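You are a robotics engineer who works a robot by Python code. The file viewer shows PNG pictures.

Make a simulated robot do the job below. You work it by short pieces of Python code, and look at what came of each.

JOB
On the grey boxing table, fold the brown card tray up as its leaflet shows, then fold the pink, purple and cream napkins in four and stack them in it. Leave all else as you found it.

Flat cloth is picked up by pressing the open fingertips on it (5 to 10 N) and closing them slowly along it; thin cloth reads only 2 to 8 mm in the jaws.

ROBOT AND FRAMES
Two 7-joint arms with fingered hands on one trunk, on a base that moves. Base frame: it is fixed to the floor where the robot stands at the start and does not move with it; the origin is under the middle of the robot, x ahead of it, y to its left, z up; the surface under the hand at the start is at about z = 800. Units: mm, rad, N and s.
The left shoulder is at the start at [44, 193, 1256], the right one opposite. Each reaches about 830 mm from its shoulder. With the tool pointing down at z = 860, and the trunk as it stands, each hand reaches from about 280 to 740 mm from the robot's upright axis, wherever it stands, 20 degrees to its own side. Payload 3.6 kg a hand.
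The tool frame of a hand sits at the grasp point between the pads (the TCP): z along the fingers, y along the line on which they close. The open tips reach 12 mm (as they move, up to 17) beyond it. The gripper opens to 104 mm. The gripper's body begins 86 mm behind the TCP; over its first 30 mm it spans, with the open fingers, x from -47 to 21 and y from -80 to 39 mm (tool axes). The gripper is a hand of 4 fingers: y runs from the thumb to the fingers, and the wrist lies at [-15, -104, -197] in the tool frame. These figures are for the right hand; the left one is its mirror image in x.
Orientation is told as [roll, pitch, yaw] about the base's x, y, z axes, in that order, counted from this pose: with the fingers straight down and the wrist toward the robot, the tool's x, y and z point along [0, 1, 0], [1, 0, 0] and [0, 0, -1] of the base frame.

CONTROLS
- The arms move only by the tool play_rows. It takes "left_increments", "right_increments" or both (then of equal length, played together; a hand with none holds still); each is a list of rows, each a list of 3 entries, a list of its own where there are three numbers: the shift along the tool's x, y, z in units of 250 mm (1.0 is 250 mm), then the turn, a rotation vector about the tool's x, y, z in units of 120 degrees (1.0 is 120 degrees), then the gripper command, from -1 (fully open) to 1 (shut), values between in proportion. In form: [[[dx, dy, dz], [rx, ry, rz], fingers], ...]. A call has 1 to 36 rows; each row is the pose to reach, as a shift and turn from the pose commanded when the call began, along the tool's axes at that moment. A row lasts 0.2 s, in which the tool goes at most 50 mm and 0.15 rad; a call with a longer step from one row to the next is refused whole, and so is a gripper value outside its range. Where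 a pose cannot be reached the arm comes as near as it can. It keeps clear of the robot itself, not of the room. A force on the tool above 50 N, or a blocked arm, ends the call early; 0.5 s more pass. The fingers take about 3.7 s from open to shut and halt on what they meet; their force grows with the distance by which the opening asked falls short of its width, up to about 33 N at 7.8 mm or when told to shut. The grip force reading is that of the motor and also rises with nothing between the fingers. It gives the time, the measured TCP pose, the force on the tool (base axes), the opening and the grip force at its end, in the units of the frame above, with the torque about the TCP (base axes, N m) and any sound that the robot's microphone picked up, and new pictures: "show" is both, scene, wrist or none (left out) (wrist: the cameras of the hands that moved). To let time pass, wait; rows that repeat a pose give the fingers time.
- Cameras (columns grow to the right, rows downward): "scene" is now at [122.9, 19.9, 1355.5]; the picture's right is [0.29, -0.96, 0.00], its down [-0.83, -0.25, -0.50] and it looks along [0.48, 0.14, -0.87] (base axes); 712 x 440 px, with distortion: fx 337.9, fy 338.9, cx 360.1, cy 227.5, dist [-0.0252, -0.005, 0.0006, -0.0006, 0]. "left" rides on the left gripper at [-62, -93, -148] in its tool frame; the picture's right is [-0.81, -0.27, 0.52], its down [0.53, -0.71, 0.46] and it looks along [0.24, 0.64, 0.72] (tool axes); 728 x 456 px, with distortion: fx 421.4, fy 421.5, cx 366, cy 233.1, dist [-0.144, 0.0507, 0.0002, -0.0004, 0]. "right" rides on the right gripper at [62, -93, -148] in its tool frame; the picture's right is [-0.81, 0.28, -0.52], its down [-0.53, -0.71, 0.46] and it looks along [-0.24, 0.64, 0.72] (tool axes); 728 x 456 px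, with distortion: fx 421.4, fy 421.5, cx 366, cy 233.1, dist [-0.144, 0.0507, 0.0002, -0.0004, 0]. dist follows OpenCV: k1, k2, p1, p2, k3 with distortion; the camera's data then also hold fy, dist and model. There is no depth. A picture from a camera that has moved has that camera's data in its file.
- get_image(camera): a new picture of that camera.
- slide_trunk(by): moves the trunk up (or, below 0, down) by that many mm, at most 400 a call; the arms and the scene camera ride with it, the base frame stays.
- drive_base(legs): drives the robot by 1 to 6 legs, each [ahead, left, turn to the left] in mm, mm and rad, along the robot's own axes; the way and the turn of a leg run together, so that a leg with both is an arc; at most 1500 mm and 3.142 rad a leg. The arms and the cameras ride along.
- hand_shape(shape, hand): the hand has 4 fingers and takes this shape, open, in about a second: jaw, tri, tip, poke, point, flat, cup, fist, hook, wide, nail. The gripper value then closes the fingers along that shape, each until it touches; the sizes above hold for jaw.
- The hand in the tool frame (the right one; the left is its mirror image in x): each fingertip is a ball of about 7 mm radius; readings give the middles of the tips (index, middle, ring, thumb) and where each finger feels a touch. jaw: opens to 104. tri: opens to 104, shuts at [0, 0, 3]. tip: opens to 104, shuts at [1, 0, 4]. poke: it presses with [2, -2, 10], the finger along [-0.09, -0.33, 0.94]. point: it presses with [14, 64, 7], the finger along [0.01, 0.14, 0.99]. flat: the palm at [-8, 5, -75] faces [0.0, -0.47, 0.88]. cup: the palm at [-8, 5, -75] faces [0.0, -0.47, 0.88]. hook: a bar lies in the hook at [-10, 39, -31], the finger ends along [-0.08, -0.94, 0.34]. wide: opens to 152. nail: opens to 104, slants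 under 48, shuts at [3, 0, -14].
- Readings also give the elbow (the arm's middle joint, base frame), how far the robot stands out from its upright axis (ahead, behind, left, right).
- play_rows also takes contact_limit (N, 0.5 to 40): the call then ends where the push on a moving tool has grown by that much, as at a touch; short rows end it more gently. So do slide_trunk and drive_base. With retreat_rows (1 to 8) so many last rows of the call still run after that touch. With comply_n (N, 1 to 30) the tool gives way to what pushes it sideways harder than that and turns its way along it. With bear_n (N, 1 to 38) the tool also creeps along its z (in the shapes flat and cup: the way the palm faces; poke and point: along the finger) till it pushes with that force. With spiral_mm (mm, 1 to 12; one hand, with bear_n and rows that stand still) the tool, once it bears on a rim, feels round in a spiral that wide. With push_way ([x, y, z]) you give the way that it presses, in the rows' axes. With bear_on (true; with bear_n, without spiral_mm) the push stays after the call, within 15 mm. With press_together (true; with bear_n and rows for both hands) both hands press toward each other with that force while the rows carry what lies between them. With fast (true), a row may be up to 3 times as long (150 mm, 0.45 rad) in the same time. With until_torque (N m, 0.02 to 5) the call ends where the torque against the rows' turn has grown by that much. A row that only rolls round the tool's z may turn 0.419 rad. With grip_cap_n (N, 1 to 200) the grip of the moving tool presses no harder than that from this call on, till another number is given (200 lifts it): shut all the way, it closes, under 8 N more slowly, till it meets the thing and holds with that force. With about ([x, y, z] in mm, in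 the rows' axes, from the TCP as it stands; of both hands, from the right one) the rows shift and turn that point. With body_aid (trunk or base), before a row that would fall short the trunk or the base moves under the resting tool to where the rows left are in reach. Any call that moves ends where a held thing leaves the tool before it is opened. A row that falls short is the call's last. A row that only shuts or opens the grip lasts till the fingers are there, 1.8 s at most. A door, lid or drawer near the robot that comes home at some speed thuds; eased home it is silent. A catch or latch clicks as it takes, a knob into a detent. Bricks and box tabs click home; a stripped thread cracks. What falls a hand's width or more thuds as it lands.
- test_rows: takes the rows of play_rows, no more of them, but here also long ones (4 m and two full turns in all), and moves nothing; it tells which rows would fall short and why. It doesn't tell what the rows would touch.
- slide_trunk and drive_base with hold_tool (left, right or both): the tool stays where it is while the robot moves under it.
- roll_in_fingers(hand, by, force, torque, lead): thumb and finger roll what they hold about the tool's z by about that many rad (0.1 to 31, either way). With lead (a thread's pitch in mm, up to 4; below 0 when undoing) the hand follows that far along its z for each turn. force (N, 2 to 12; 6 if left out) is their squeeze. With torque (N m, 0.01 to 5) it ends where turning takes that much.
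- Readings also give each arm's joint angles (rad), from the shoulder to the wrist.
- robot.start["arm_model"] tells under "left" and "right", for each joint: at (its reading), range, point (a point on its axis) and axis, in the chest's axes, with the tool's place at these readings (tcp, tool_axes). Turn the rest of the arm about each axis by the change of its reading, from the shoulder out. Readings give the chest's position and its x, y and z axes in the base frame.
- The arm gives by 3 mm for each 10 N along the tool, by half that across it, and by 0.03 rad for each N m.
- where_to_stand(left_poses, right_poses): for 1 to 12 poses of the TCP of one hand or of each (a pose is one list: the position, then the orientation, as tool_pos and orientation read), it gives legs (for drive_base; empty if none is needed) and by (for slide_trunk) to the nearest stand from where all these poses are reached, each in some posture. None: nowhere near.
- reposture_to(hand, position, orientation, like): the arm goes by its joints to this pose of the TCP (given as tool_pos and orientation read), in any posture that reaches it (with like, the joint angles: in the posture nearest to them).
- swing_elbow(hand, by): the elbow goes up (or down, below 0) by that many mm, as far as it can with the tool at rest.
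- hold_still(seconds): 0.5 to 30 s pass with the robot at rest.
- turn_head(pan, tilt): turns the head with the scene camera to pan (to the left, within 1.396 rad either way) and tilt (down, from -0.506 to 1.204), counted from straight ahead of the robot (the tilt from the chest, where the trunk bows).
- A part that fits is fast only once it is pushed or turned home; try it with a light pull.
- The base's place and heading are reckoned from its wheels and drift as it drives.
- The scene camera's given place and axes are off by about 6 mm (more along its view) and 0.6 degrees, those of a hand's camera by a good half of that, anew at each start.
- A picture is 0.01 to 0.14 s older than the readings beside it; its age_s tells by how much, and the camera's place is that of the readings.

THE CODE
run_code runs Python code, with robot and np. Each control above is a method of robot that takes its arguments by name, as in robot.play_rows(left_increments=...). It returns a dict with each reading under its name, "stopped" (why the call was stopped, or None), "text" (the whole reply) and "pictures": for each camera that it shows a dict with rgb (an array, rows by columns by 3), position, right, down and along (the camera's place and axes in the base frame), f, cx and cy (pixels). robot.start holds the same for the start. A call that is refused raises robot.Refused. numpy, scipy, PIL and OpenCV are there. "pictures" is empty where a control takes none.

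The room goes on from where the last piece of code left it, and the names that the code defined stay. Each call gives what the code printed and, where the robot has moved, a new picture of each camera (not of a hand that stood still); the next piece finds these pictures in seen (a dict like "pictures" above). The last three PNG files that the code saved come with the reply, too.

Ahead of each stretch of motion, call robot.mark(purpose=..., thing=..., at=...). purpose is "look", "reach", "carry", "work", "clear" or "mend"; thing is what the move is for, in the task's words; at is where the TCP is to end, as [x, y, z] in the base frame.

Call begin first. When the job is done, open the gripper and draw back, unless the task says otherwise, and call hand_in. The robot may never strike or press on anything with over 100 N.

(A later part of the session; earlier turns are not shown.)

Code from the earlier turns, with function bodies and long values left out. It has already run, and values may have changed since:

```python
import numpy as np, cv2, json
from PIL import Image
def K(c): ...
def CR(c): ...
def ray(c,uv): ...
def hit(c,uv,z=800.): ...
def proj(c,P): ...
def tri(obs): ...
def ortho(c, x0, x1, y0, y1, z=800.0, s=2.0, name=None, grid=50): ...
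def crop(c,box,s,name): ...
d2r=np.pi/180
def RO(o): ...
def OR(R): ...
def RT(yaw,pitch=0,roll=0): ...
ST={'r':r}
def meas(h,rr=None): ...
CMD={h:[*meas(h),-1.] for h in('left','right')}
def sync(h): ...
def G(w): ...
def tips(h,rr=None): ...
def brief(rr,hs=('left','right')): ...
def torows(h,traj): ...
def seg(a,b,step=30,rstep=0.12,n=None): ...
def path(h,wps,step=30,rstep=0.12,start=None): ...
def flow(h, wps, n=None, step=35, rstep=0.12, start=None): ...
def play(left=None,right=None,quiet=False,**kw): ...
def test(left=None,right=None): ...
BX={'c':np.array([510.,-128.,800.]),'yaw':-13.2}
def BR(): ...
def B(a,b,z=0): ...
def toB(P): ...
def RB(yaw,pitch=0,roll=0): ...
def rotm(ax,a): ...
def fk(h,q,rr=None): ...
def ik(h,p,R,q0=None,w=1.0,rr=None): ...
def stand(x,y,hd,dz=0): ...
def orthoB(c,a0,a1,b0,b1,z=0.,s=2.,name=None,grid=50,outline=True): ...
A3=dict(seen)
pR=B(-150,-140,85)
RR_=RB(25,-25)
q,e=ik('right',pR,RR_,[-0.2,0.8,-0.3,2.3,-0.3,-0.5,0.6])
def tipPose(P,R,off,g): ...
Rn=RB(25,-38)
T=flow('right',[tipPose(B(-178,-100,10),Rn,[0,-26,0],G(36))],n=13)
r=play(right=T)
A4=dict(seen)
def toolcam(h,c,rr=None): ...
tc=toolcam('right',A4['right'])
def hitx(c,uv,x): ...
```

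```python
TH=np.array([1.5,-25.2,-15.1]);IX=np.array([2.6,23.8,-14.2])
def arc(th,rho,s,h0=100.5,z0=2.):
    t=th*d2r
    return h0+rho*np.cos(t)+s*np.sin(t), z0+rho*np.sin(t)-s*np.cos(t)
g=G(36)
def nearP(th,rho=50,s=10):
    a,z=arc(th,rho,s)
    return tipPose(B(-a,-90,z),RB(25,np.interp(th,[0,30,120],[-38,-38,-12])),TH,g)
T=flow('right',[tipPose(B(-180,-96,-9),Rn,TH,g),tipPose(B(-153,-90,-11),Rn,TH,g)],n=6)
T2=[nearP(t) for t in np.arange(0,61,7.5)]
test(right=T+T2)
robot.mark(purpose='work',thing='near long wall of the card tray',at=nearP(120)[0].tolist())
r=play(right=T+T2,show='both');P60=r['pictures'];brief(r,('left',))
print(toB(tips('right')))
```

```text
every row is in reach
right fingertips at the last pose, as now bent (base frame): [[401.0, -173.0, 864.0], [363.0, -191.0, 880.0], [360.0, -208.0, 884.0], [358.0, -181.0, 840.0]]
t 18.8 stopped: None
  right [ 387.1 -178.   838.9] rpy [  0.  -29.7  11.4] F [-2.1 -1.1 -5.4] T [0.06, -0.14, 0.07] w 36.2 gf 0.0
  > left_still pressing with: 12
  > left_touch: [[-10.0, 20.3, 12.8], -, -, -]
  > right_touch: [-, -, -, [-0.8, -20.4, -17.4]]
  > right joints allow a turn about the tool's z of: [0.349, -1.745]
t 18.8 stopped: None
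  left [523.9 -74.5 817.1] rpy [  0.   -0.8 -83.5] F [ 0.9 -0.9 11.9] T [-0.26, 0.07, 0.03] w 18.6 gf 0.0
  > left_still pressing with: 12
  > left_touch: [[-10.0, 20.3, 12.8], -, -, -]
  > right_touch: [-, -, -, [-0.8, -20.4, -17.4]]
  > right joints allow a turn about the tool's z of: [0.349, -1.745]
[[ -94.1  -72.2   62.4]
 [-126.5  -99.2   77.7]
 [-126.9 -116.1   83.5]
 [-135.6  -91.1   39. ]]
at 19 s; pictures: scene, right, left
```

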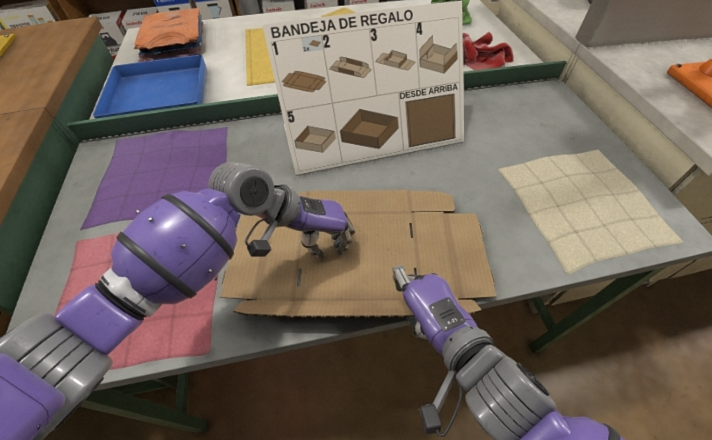

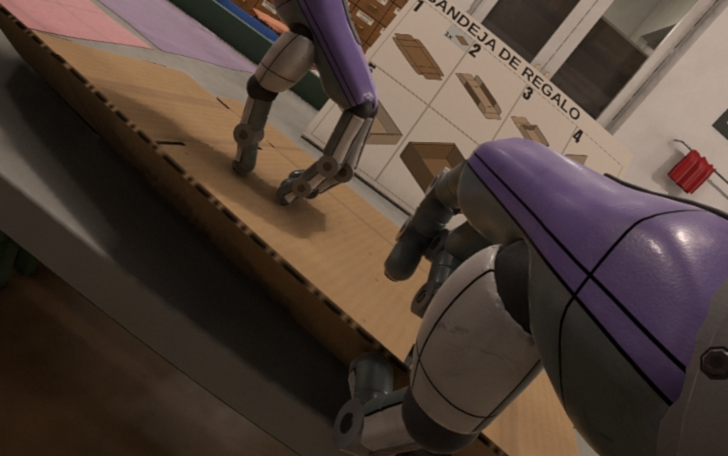

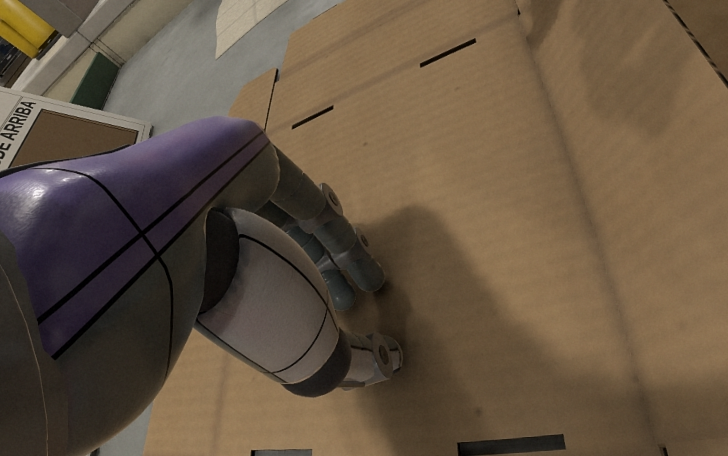

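```python
A5=dict(seen)
orthoB(A5['left'],-180,180,-280,140,z=2.5,s=2.5,name='a.png');
orthoB(A5['scene'],-220,260,-320,320,z=2.5,s=2.2,name='b.png');
```

```text
at 19 s; pictures: a.png, b.png
```

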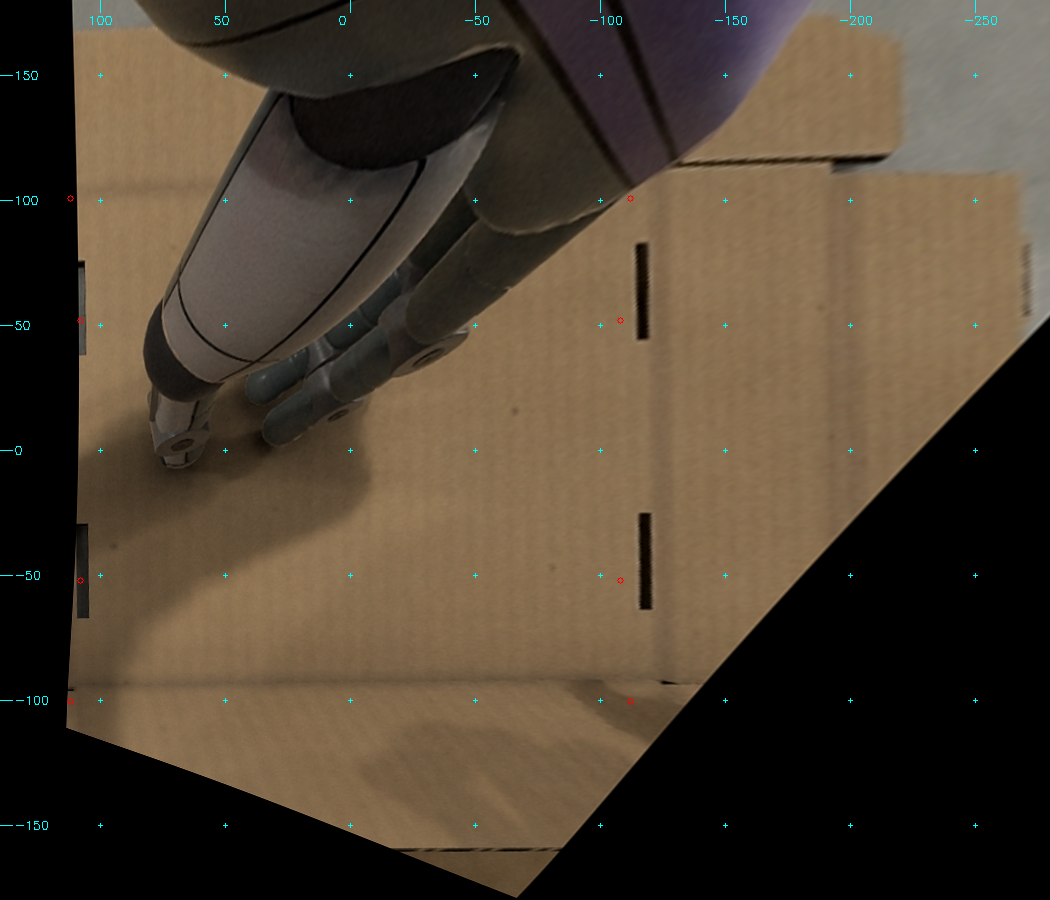

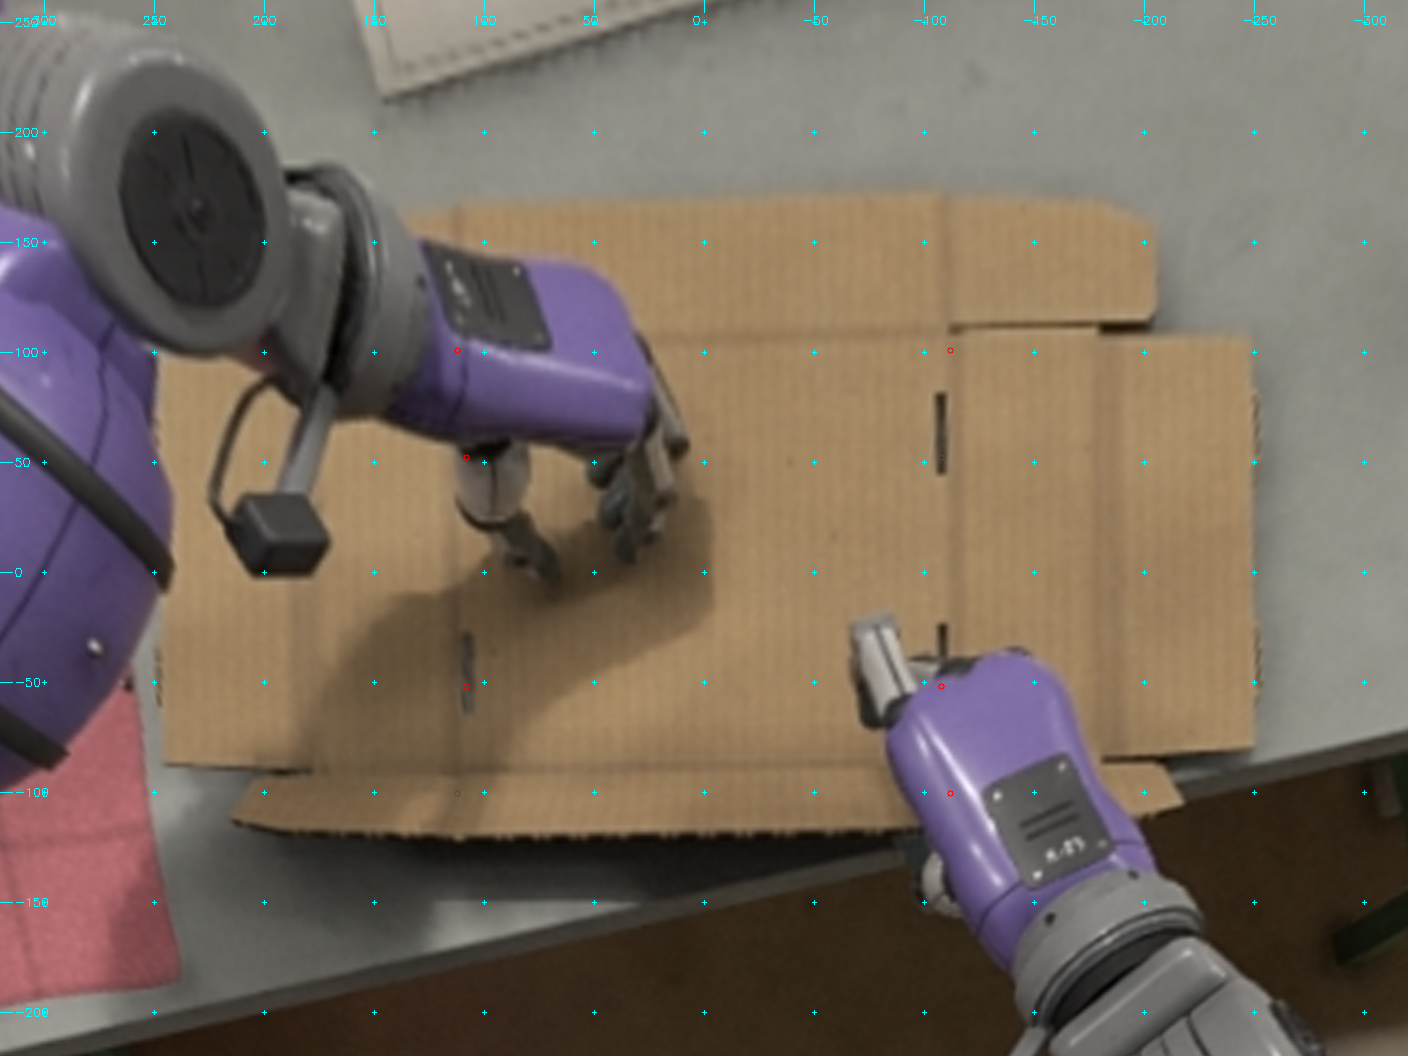

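```python
sync('left')
r=play(left=[tuple(CMD['left'])]*4,bear_n=19,bear_on=True)
def nearP(th,rho=50,s=10):
    a,z=arc(th,rho,s,h0=99)
    return tipPose(B(-a,np.interp(th,[60,120],[-90,-68]),z),RB(np.interp(th,[60,120],[25,35]),np.interp(th,[0,30,120],[-38,-38,-15])),TH,g)
T2=[nearP(t) for t in np.arange(67.5,121,7.5)]
test(right=T2)
r=play(right=T2,show='both');brief(r,('left',))
print(toB(tips('right')))
```

```text
t 19.9 stopped: None
  left [524.4 -74.3 815.2] rpy [  0.   -0.4 -83.5] F [-0.2 -0.2 19.4] T [0.17, 0.11, 0.03] w 20.2 gf 0.0
  > left_mean force: [0.67, -0.61, 16.66]
  > left_still pressing with: 19
  > left_touch: [[-9.9, 19.1, 11.3], -, -, [-4.2, -21.5, 11.9]]
  > right_mean force: [-1.73, -0.72, -5.64]
  > right_touch: [-, -, -, [-0.5, -19.7, -17.0]]
  > left joints allow a turn about the tool's z of: [1.92, -2.618]
every row is in reach
right fingertips at the last pose, as now bent (base frame): [[459.0, -154.0, 862.0], [429.0, -178.0, 887.0], [430.0, -195.0, 894.0], [413.0, -172.0, 850.0]]
t 22.0 stopped: None
  right [ 438.9 -163.8  844.5] rpy [ -0.2 -15.4  21.2] F [-3.2 -1.   0.8] T [0.02, 0.05, 0.03] w 35.6 gf 0.1
  > left_still pressing with: 19
  > left_touch: [[-10.2, 18.8, 12.0], -, -, [-2.7, -19.7, 11.8]]
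  > right_touch: [-, -, -, [-2.8, -20.2, -6.9]]
  > right joints allow a turn about the tool's z of: [1.047, -4.887]
t 22.0 stopped: None
  left [524.6 -73.9 814.7] rpy [  0.3  -0.1 -83.5] F [ 1.7 -0.1 18.3] T [0.11, 0.07, -0.02] w 20.5 gf 0.0
  > left_still pressing with: 19
  > left_touch: [[-10.2, 18.8, 12.0], -, -, [-2.7, -19.7, 11.8]]
  > right_touch: [-, -, -, [-2.8, -20.2, -6.9]]
  > right joints allow a turn about the tool's z of: [1.047, -4.887]
[[-44.2 -41.3  63.7]
 [-67.4 -70.5  88.5]
 [-63.6 -86.2  96.1]
 [-84.3 -69.8  51.9]]
at 22 s; pictures: scene, right
```

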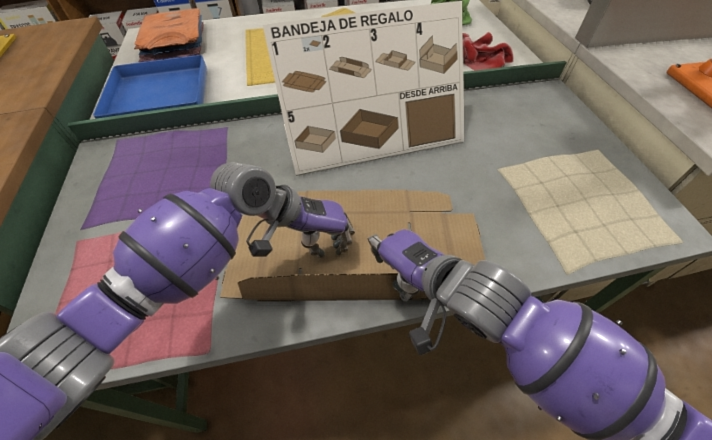

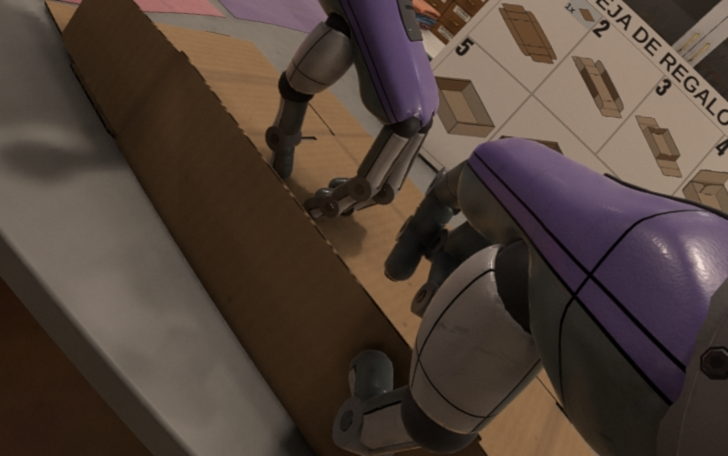

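```python
A6=dict(seen);A6['left']=robot.get_image(camera='left')
print(type(A6['left']),A6['left'].keys())
if 'pictures' in A6['left']: A6['left']=A6['left']['pictures']['left']
T2=[nearP(t) for t in (110,100,90,82)]
r=play(right=T2,show='both')
A7=dict(r['pictures']);A7['left']=robot.get_image(camera='left')
if 'pictures' in A7['left']: A7['left']=A7['left']['pictures']['left']
print(toB(tips('right')))
Image.fromarray(np.vstack([A6['left']['rgb'],A7['left']['rgb']])).save('a.png')
orthoB(A7['left'],-180,180,-280,140,z=2.5,s=2.5,name='b.png');
```

```text
<class 'dict'> dict_keys(['stopped', 'text', 'taken', 'pictures'])
t 23.4 stopped: None
  right [ 406.3 -171.8  847.9] rpy [  0.2 -24.9  15.1] F [ 0.1  0.3 -0.8] T [0.06, 0.01, 0.06] w 35.1 gf 0.1
  > left_still pressing with: 19
  > left_touch: [[-9.0, 17.6, 11.5], -, -, [-2.7, -21.5, 11.7]]
  > right_touch: [-, -, -, [-1.7, -18.8, -11.6]]
  > right joints allow a turn about the tool's z of: [0.524, -1.396]
[[ -75.7  -60.1   70.1]
 [-105.   -88.5   88.7]
 [-103.8 -105.1   95.1]
 [-115.8  -81.8   51.2]]
at 24 s; pictures: scene, right, a.png, b.png
```

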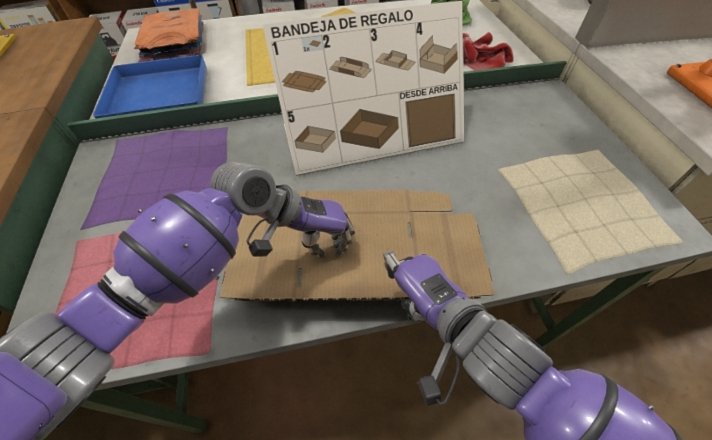

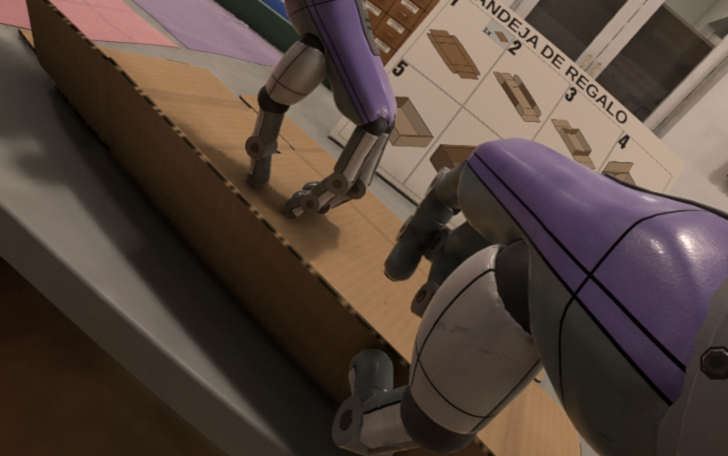

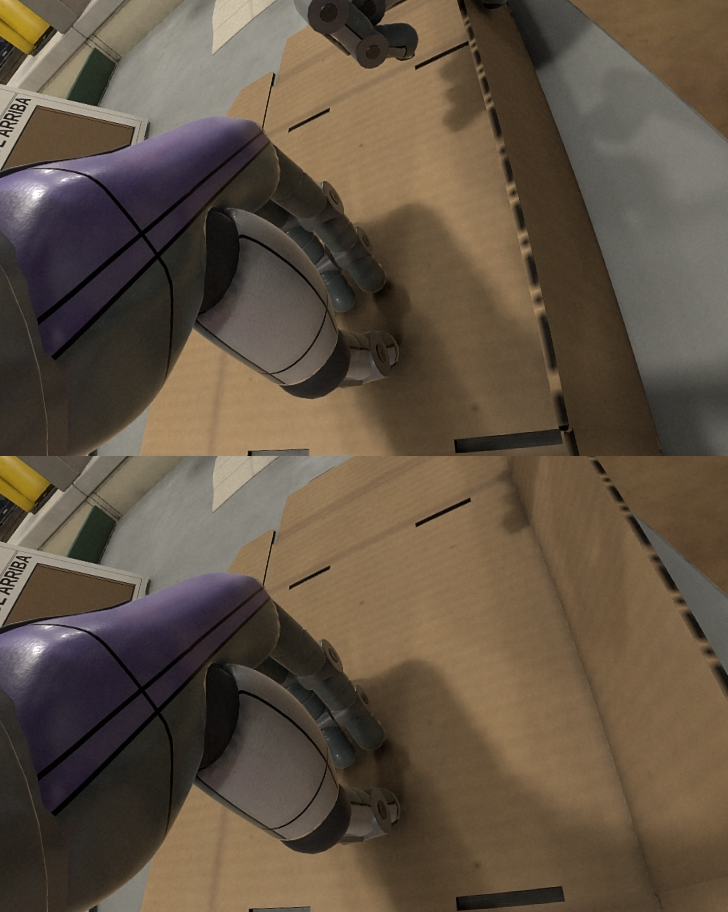

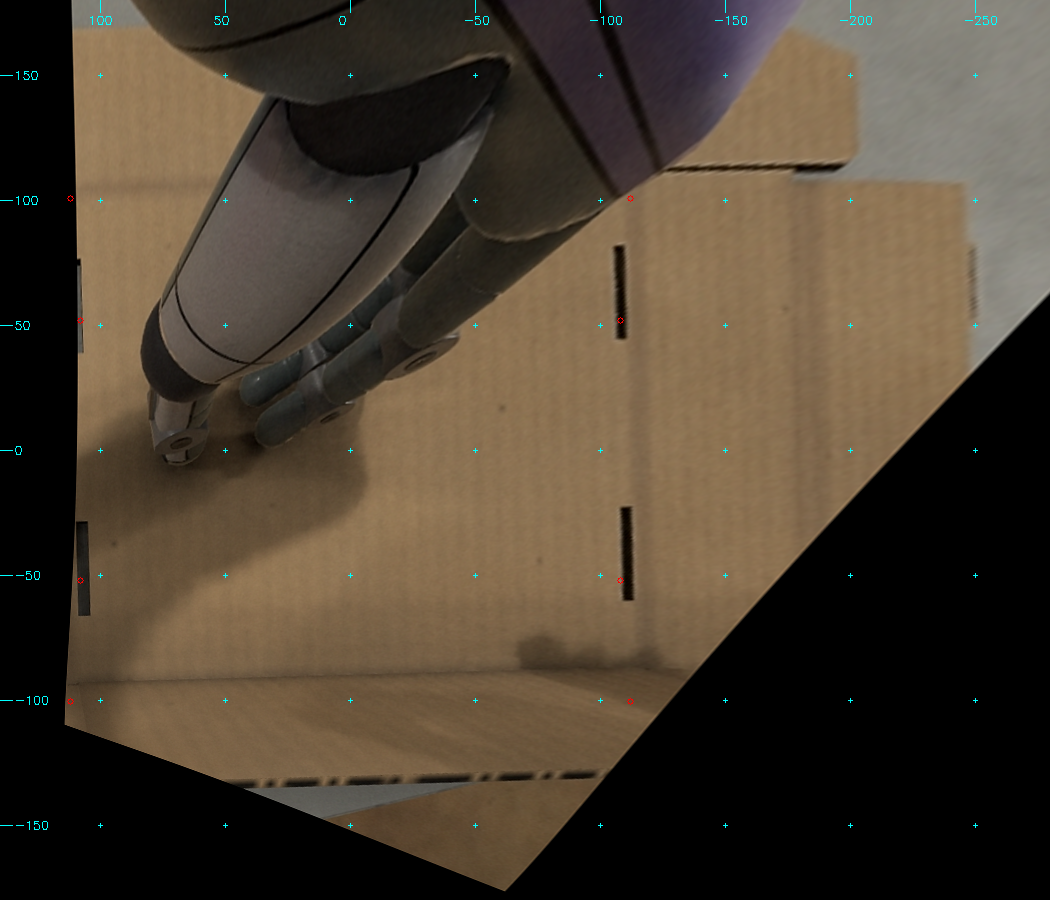

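```python
BX['c']=B(5.5,-1.2,0);BX['yaw']+=1.85
def grab(cam): return robot.get_image(camera=cam)['pictures'][cam]
HA=99.5;WH=62.;HB=113.;ZH=1.5;EL=91.;OW=65.;RIM=8.;IW=61.
ANG=dict(near=75,far=0,enr=0,enl=0,efr=0,efl=0,r=0,l=0,r1=0,r2=0,l1=0,l2=0)
def wallframe(sx,th):
    t=th*d2r;return np.array([sx*HA,0,ZH]),np.array([sx*np.cos(t),0,np.sin(t)]),np.array([-sx*np.sin(t),0,np.cos(t)])
def earpt(sx,sy,th,e,l,h,s=0):
    o,w,n=wallframe(sx,th);Y=np.array([0,sy,0.]);e=e*d2r
    d=Y*np.cos(e)+n*np.sin(e);no=Y*np.sin(e)-n*np.cos(e)
    return o+Y*111+d*l+w*h+no*s
def model(A):
    L=[]
    for sx,nm in((-1,'near'),(1,'far')):
        o,w,n=wallframe(sx,A[nm]);Y=np.array([0,111,0.])
        L.append([o-Y,o-Y+w*WH,o+Y+w*WH,o+Y,o-Y])
        for sy,s in((-1,'r'),(1,'l')):
            e=A['e'+nm[0]+s]
            L.append([earpt(sx,sy,A[nm],e,l,h) for l,h in((0,60),(67,56),(92,44),(92,6),(88,2),(0,2))])
    for sy,s in((-1,'r'),(1,'l')):
        p=np.array([0,sy*HB,ZH]);a=0;X=np.array([1.,0,0])
        for ln,da,hw in((OW,A[s],100),(RIM,A[s+'1'],96),(IW,A[s+'2'],94)):
            a+=da*d2r;q=p+ln*np.array([0,sy*np.cos(a),np.sin(a)]);L.append([p-X*hw,q-X*hw,q+X*hw,p+X*hw,p-X*hw]);p=q
        for a in(-52,52): L.append([[a-18.5,sy*105.7,2.5],[a+18.5,sy*105.7,2.5],[a+18.5,sy*110,2.5],[a-18.5,sy*110,2.5],[a-18.5,sy*105.7,2.5]])
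    return L
def overlay(c,A=None,s=2,box=None,name=None):
    im=cv2.resize(np.ascontiguousarray(c['rgb']),None,fx=s,fy=s,interpolation=cv2.INTER_CUBIC)
    for pl in model(A or ANG):
        pl=np.array(pl,float)
        for a,b in zip(pl[:-1],pl[1:]):
            P=np.array([B(*(a+(b-a)*t)) for t in np.linspace(0,1,max(2,int(np.linalg.norm(b-a)/6)))])
            Q=(P-c['position'])@CR(c).T;ok=(Q[:,2]>20)&(np.hypot(Q[:,0],Q[:,1])<1.4*Q[:,2])
            if ok.any():
                for u in proj(c,P[ok]): cv2.circle(im,(int((u[0]+.5)*s),int((u[1]+.5)*s)),1,(0,255,255),-1)
    if box: im=im[int(box[1]*s):int(box[3]*s),int(box[0]*s):int(box[2]*s)]
    if name: Image.fromarray(im).save(name)
    return im
def wallang(c,uv,sx,L=WH):
    best=[]
    for th in np.arange(0,170,.5):
        o,w,n=wallframe(sx,th);U=proj(c,[B(*(o+w*L+[0,y,0])) for y in np.arange(-200,200,2.)])
        best.append((np.linalg.norm(U-uv,axis=1).min(),th))
    return min(best)
print(wallang(A6['left'],[530,260],-1),wallang(A7['left'],[670,100],-1),wallang(A6['right'],[250,140],-1),wallang(A7['right'],[230,190],-1))
overlay(A7['right'],name='a.png');overlay(A7['scene'],s=4,box=(200,170,520,350),name='b.png');
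```

```text
(np.float64(0.5281517397895693), np.float64(111.0)) (np.float64(0.6187881281303572), np.float64(66.5)) (np.float64(0.23436275760737849), np.float64(141.5)) (np.float64(2.069962094665415), np.float64(68.0))
at 24 s; pictures: a.png, b.png
```

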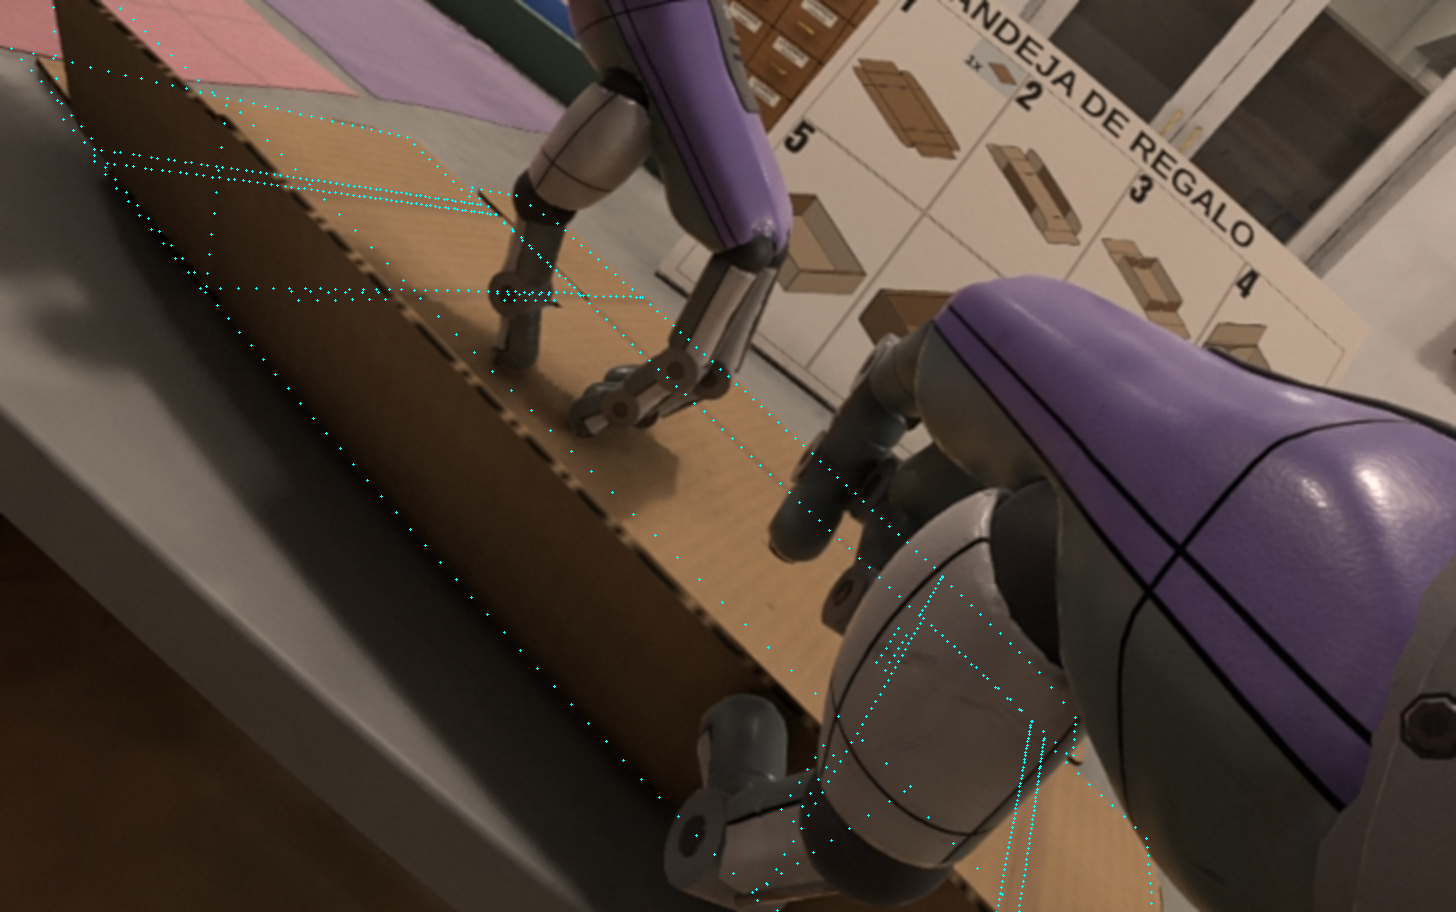

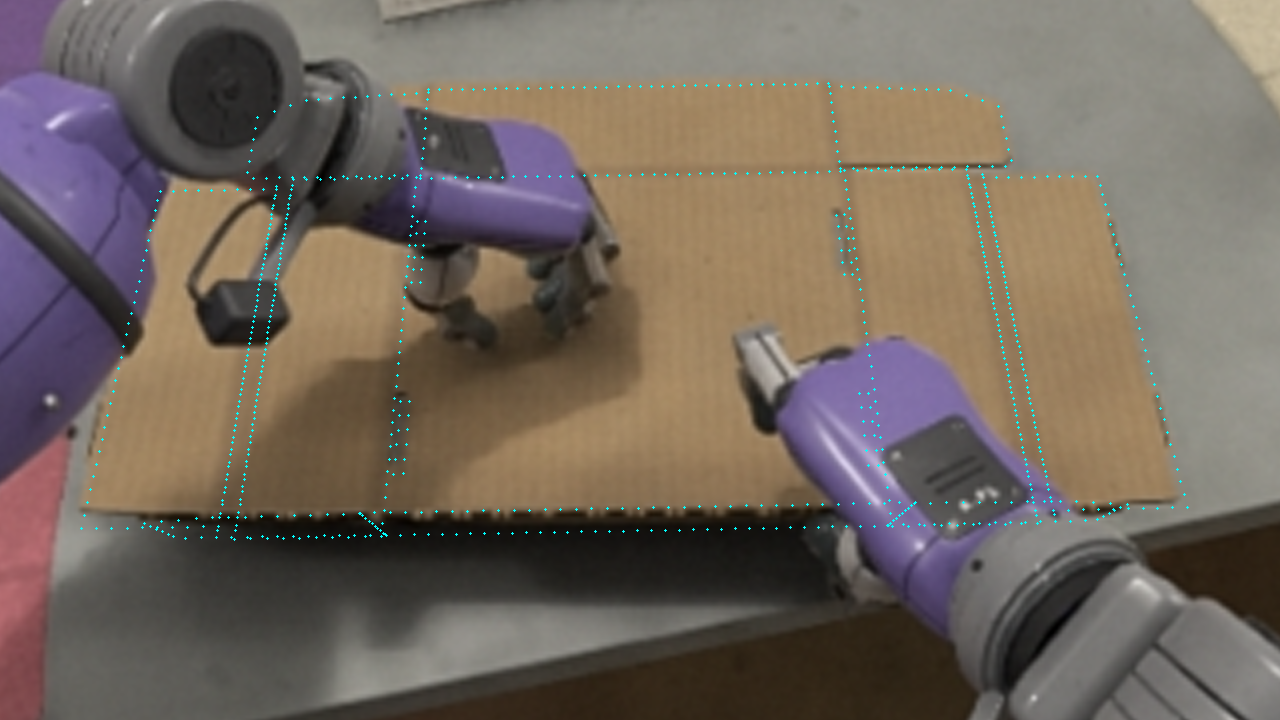

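```python
def nearP(th,rho=49,s=10):
    a,z=arc(th,rho,s,h0=99.5,z0=1.5)
    return tipPose(B(-a,np.interp(th,[70,120],[-78,-66]),z),RB(np.interp(th,[70,120],[27,33]),np.interp(th,[70,145],[-25,-8])),TH,g)
T2=[nearP(t) for t in (85,97,109,120,130,138,143,146,146,146)]
r=play(right=T2,show='both');A8=dict(r['pictures']);A8['left']=grab('left');print(toB(tips('right')))
r=play(right=[nearP(t) for t in (136,122,108,94,84,78)],show='both');A9=dict(r['pictures']);A9['left']=grab('left');print(toB(tips('right')))
Image.fromarray(np.vstack([overlay(A8['left'],dict(ANG,near=145),s=1.3),overlay(A9['left'],dict(ANG,near=90),s=1.3)])).save('a.png')
```

```text
t 26.1 stopped: None
  right [ 462.4 -171.3  828.9] rpy [ 0.  -8.4 20.9] F [-7.8 -0.3  5.1] T [-0.03, 0.04, -0.06] w 36.7 gf 0.0
  > left_mean force: [2.65, -0.66, 19.63]
  > left_still pressing with: 19
  > left_touch: [[-10.1, 18.4, 12.4], -, -, [-2.6, -22.3, 11.2]]
  > right_mean force: [-7.73, 0.12, 4.49]
  > right_touch: [-, -, -, [-0.7, -19.8, -7.9]]
  > right joints allow a turn about the tool's z of: [1.745, -3.84]
[[-24.5 -40.   45.5]
 [-45.9 -66.6  74.5]
 [-41.9 -82.   82.7]
 [-67.8 -67.6  39.4]]
t 28.2 stopped: None
  right [ 410.7 -171.8  844. ] rpy [ -0.2 -23.3  16.2] F [ 0.7 -0.1 -0.3] T [0.02, 0.03, 0.05] w 35.4 gf 0.0
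  > left_still pressing with: 19
  > left_touch: [[-9.4, 16.4, 12.1], -, -, [-3.6, -22.2, 11.7]]
  > right joints allow a turn about the tool's z of: [0.698, -1.047]
[[ -78.4  -54.7   65.7]
 [-107.7  -82.3   85.4]
 [-106.7  -98.8   92.2]
 [-120.2  -76.2   47.6]]
at 28 s; pictures: scene, right, a.png
```

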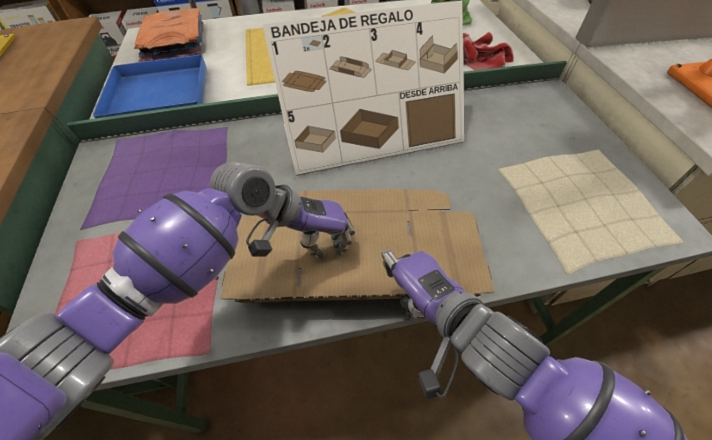

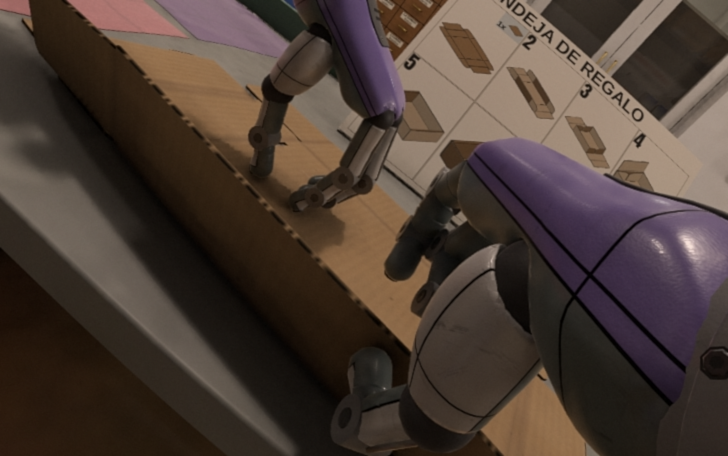

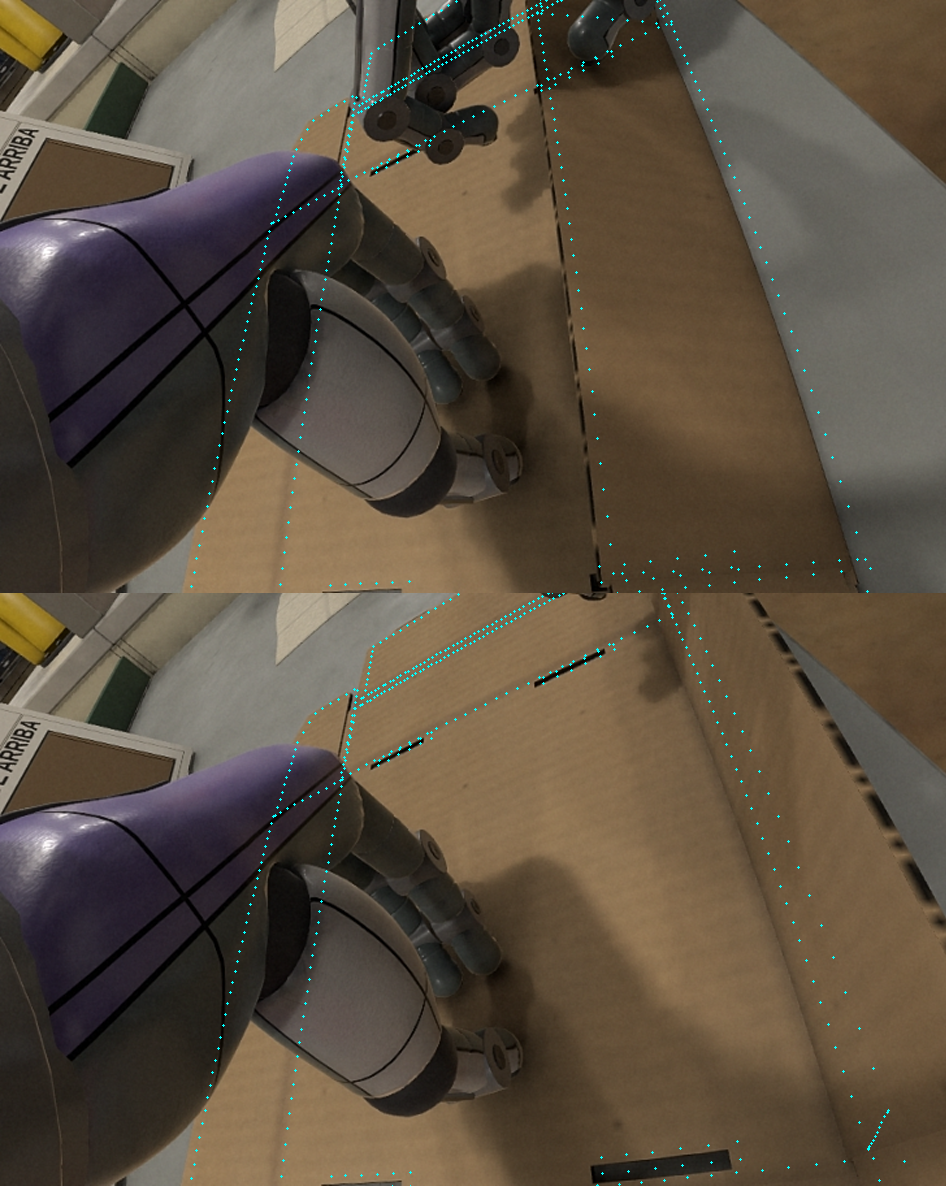

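```python
orthoB(A9['left'],-180,180,-280,140,z=2.5,s=2.5,name='b.png');
Image.fromarray(np.vstack([A7['left']['rgb'],A9['left']['rgb']])).save('a.png')
print(wallang(A9['left'],[690,228],-1),wallang(A9['right'],[245,185],-1))
```

```text
(np.float64(2.9795998769739396), np.float64(77.0)) (np.float64(1.3703882402434369), np.float64(72.0))
at 28 s; pictures: b.png, a.png
```

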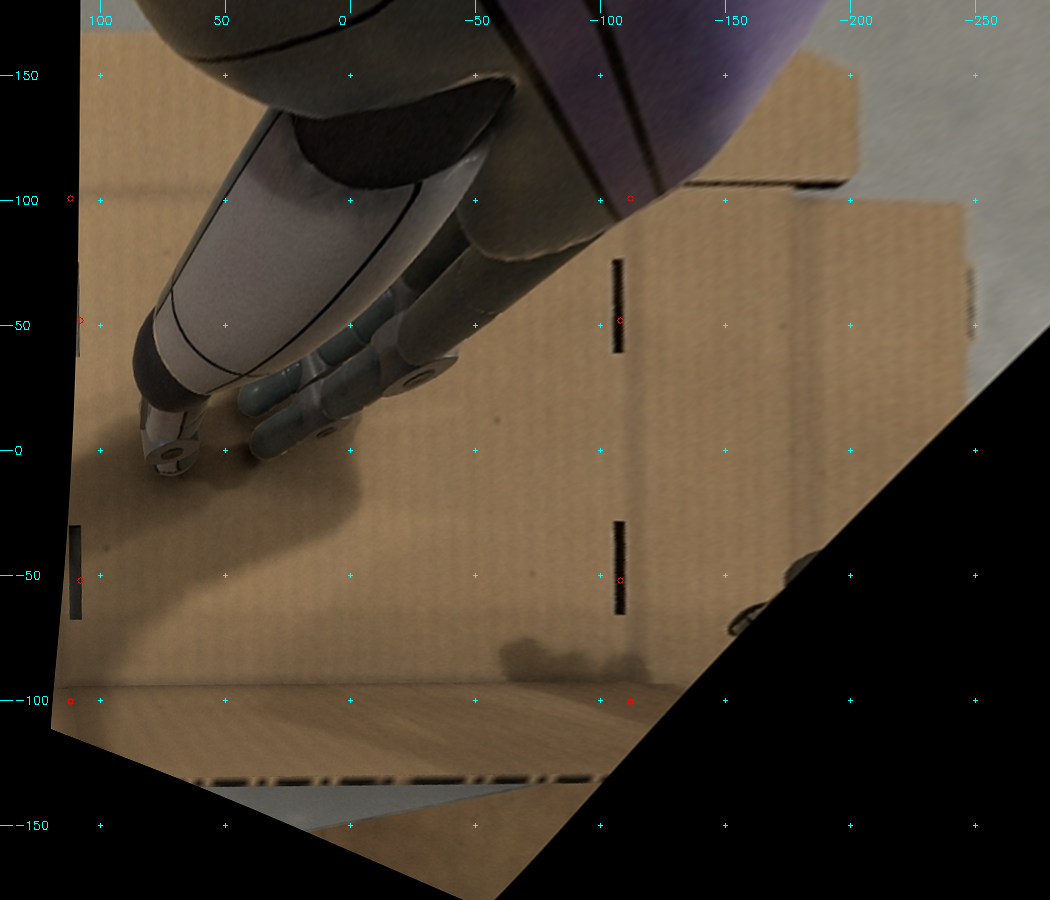

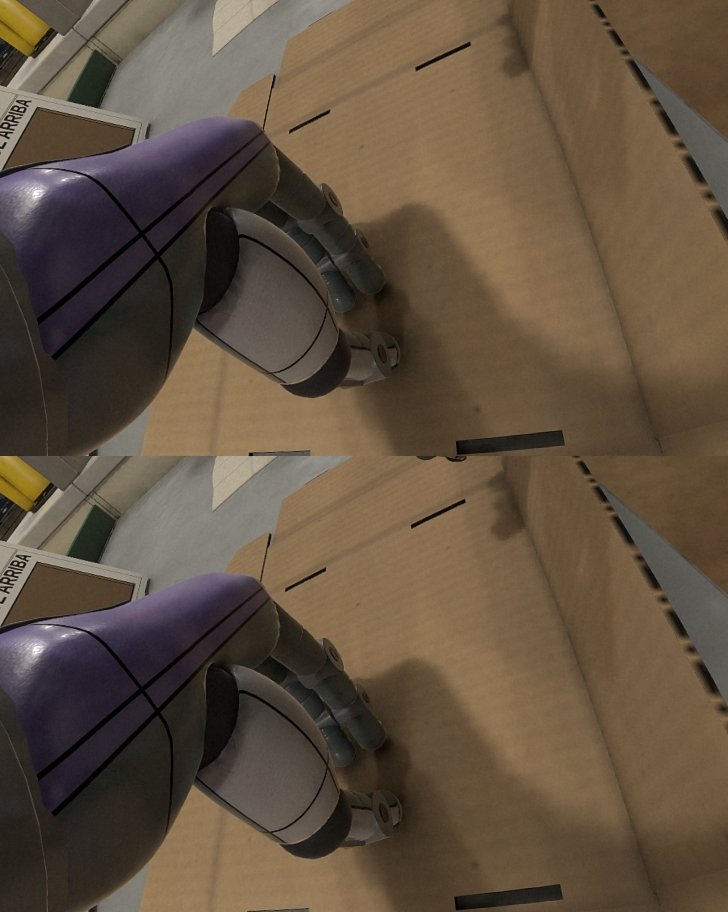

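```python
BX['c']=B(2.2,0,0);BX['yaw']+=0.65;ANG['near']=71
Rf=RB(0,10)
robot.mark(purpose='reach',thing='far long wall of the card tray',at=tipPose(B(176,-45,14),Rf,IX,g)[0].tolist())
T=flow('right',[tipPose(B(-124,-82,84),RB(24,-20),TH,g),tipPose(B(-40,-90,95),RB(15,-8),TH,g),tipPose(B(150,-55,60),RB(3,6),IX,g),tipPose(B(177,-45,17),Rf,IX,g)])
test(right=T)
r=play(right=T,show='both');A10=dict(r['pictures'])
print(r['right_fingertips'],toB(tips('right')))
overlay(A10['right'],name='a.png');
```

```text
every row is in reach
right fingertips at the last pose, as now bent (base frame): [[683.0, -208.0, 817.0], [659.0, -214.0, 855.0], [654.0, -230.0, 863.0], [635.0, -198.0, 827.0]]
t 31.1 stopped: None
  right [ 657.1 -204.6  808.9] rpy [  0.4   9.9 -11.2] F [0.2 0.7 0. ] T [-0.09, 0.03, -0.03] w 36.5 gf 0.1
  > left_still pressing with: 19
  > left_touch: [[-10.6, 18.3, 12.3], -, -, [-3.8, -21.3, 11.9]]
  > right joints allow a turn about the tool's z of: [0.524, -0.524]
[[1.6, 24.3, -13.2], [-9.3, -3.5, -46.6], [-24.4, -7.1, -55.4], [0.9, -26.9, -15.3]] [[178.6 -47.   17.7]
 [157.  -58.1  55.3]
 [154.8 -73.2  64.5]
 [128.6 -47.6  28.6]]
at 31 s; pictures: scene, right, a.png
```

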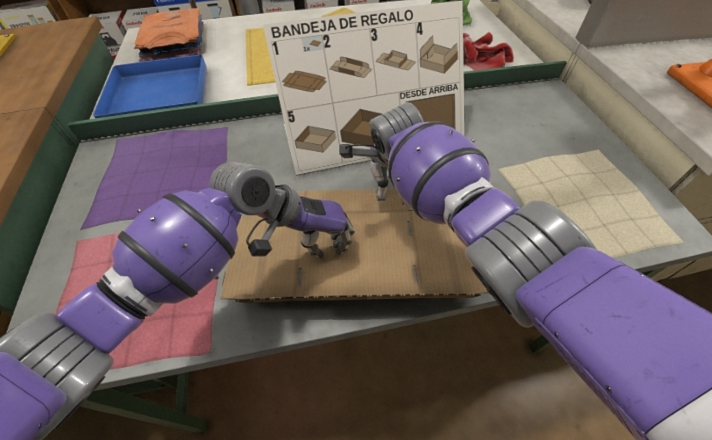

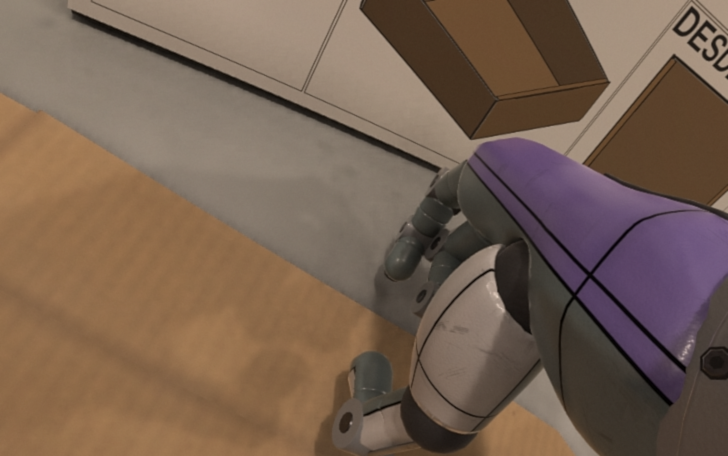

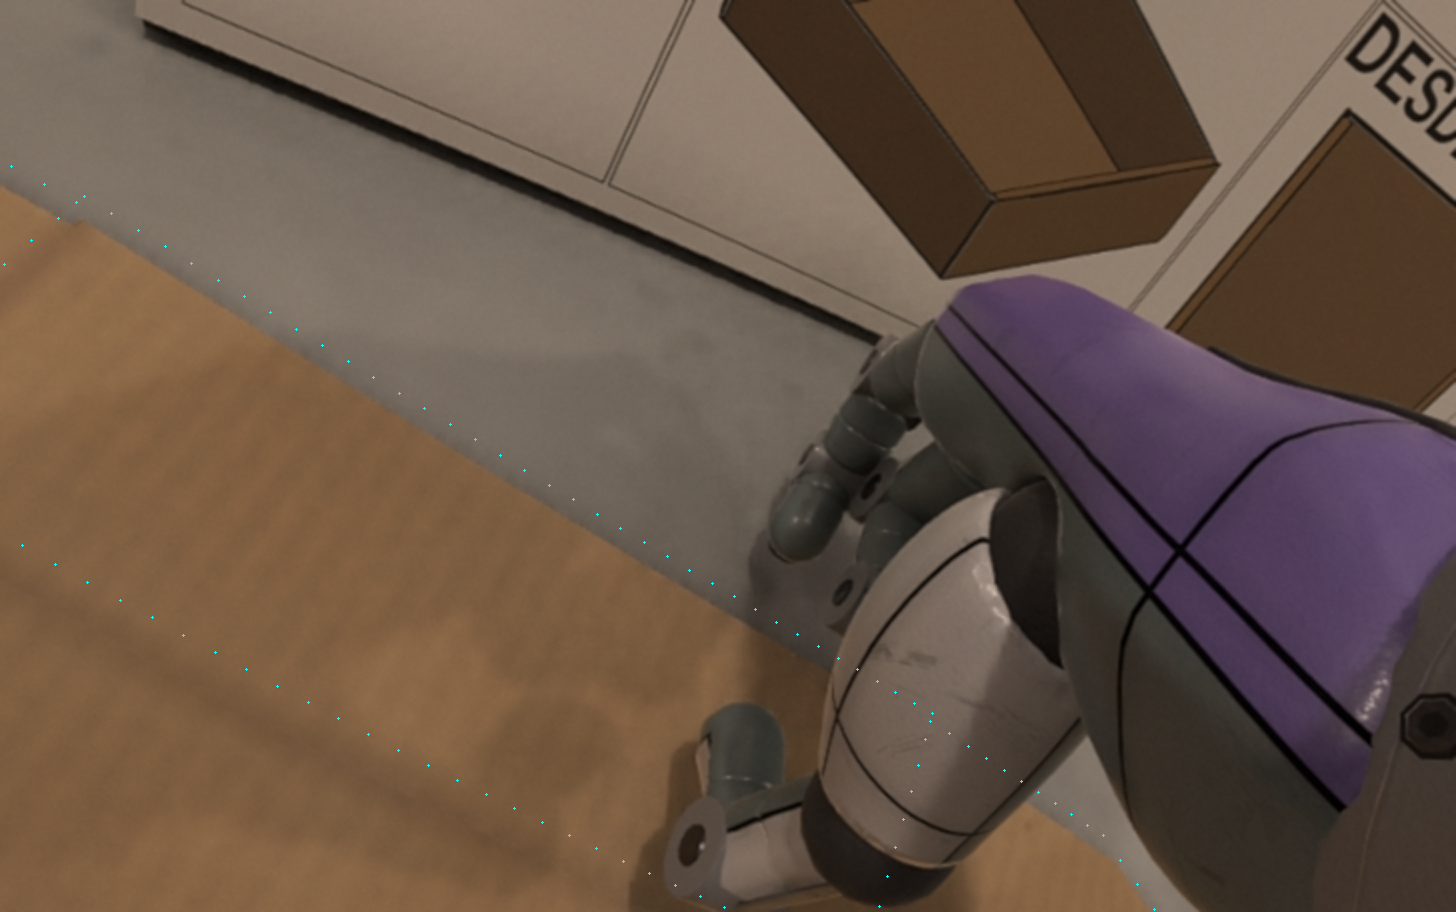

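```python
print(toB(hit(A10['right'],[[350,299],[200,207.5],[100,147.5]],802.5)))
def touches(h,rr=None):
    rr=rr or ST['r'];t=rr.get(h+'_touch');p,R=meas(h,rr)
    if not t: return None
    return [None if (x is None or isinstance(x,str)) else np.round(toB(p+R@np.array(x,float)),1).tolist() for x in t]
robot.mark(purpose='work',thing='far long wall of the card tray',at=tipPose(B(85,-45,50),Rf,IX,g)[0].tolist())
T=path('right',[tipPose(B(171,-45,11),Rf,IX,g)],step=4)
r=play(right=T+[T[-1]]*3,bear_n=3,show='wrist')
print(r.get('right_touch'),touches('right'),toB(tips('right')))
```

```text
[[156.4 -41.9   2.5]
 [156.8  33.9   2.5]
 [156.1  80.1   2.5]]
t 32.7 stopped: None
  right [ 650.3 -202.4  796.4] rpy [  0.5   9.5 -11.1] F [1.  0.5 2.5] T [-0.01, -0.05, 0.01] w 36.7 gf 0.1
  > left_mean force: [1.3, 1.17, 18.81]
  > left_still pressing with: 19
  > left_touch: [[-10.3, 16.5, 11.8], -, -, [-4.0, -20.7, 11.8]]
  > right_mean force: [0.5, -0.17, 1.42]
  > right_touch: [[5.1, 30.6, -7.7], -, -, -]
  > right joints allow a turn about the tool's z of: [0.524, -0.524]
[[5.1, 30.6, -7.7], None, None, None] [[176.8, -42.6, -1.0], None, None, None] [[172.9 -45.8   6.1]
 [149.5 -57.3  42.9]
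 [147.4 -72.5  52. ]
 [121.3 -46.7  15.9]]
at 33 s; pictures: scene, right
```

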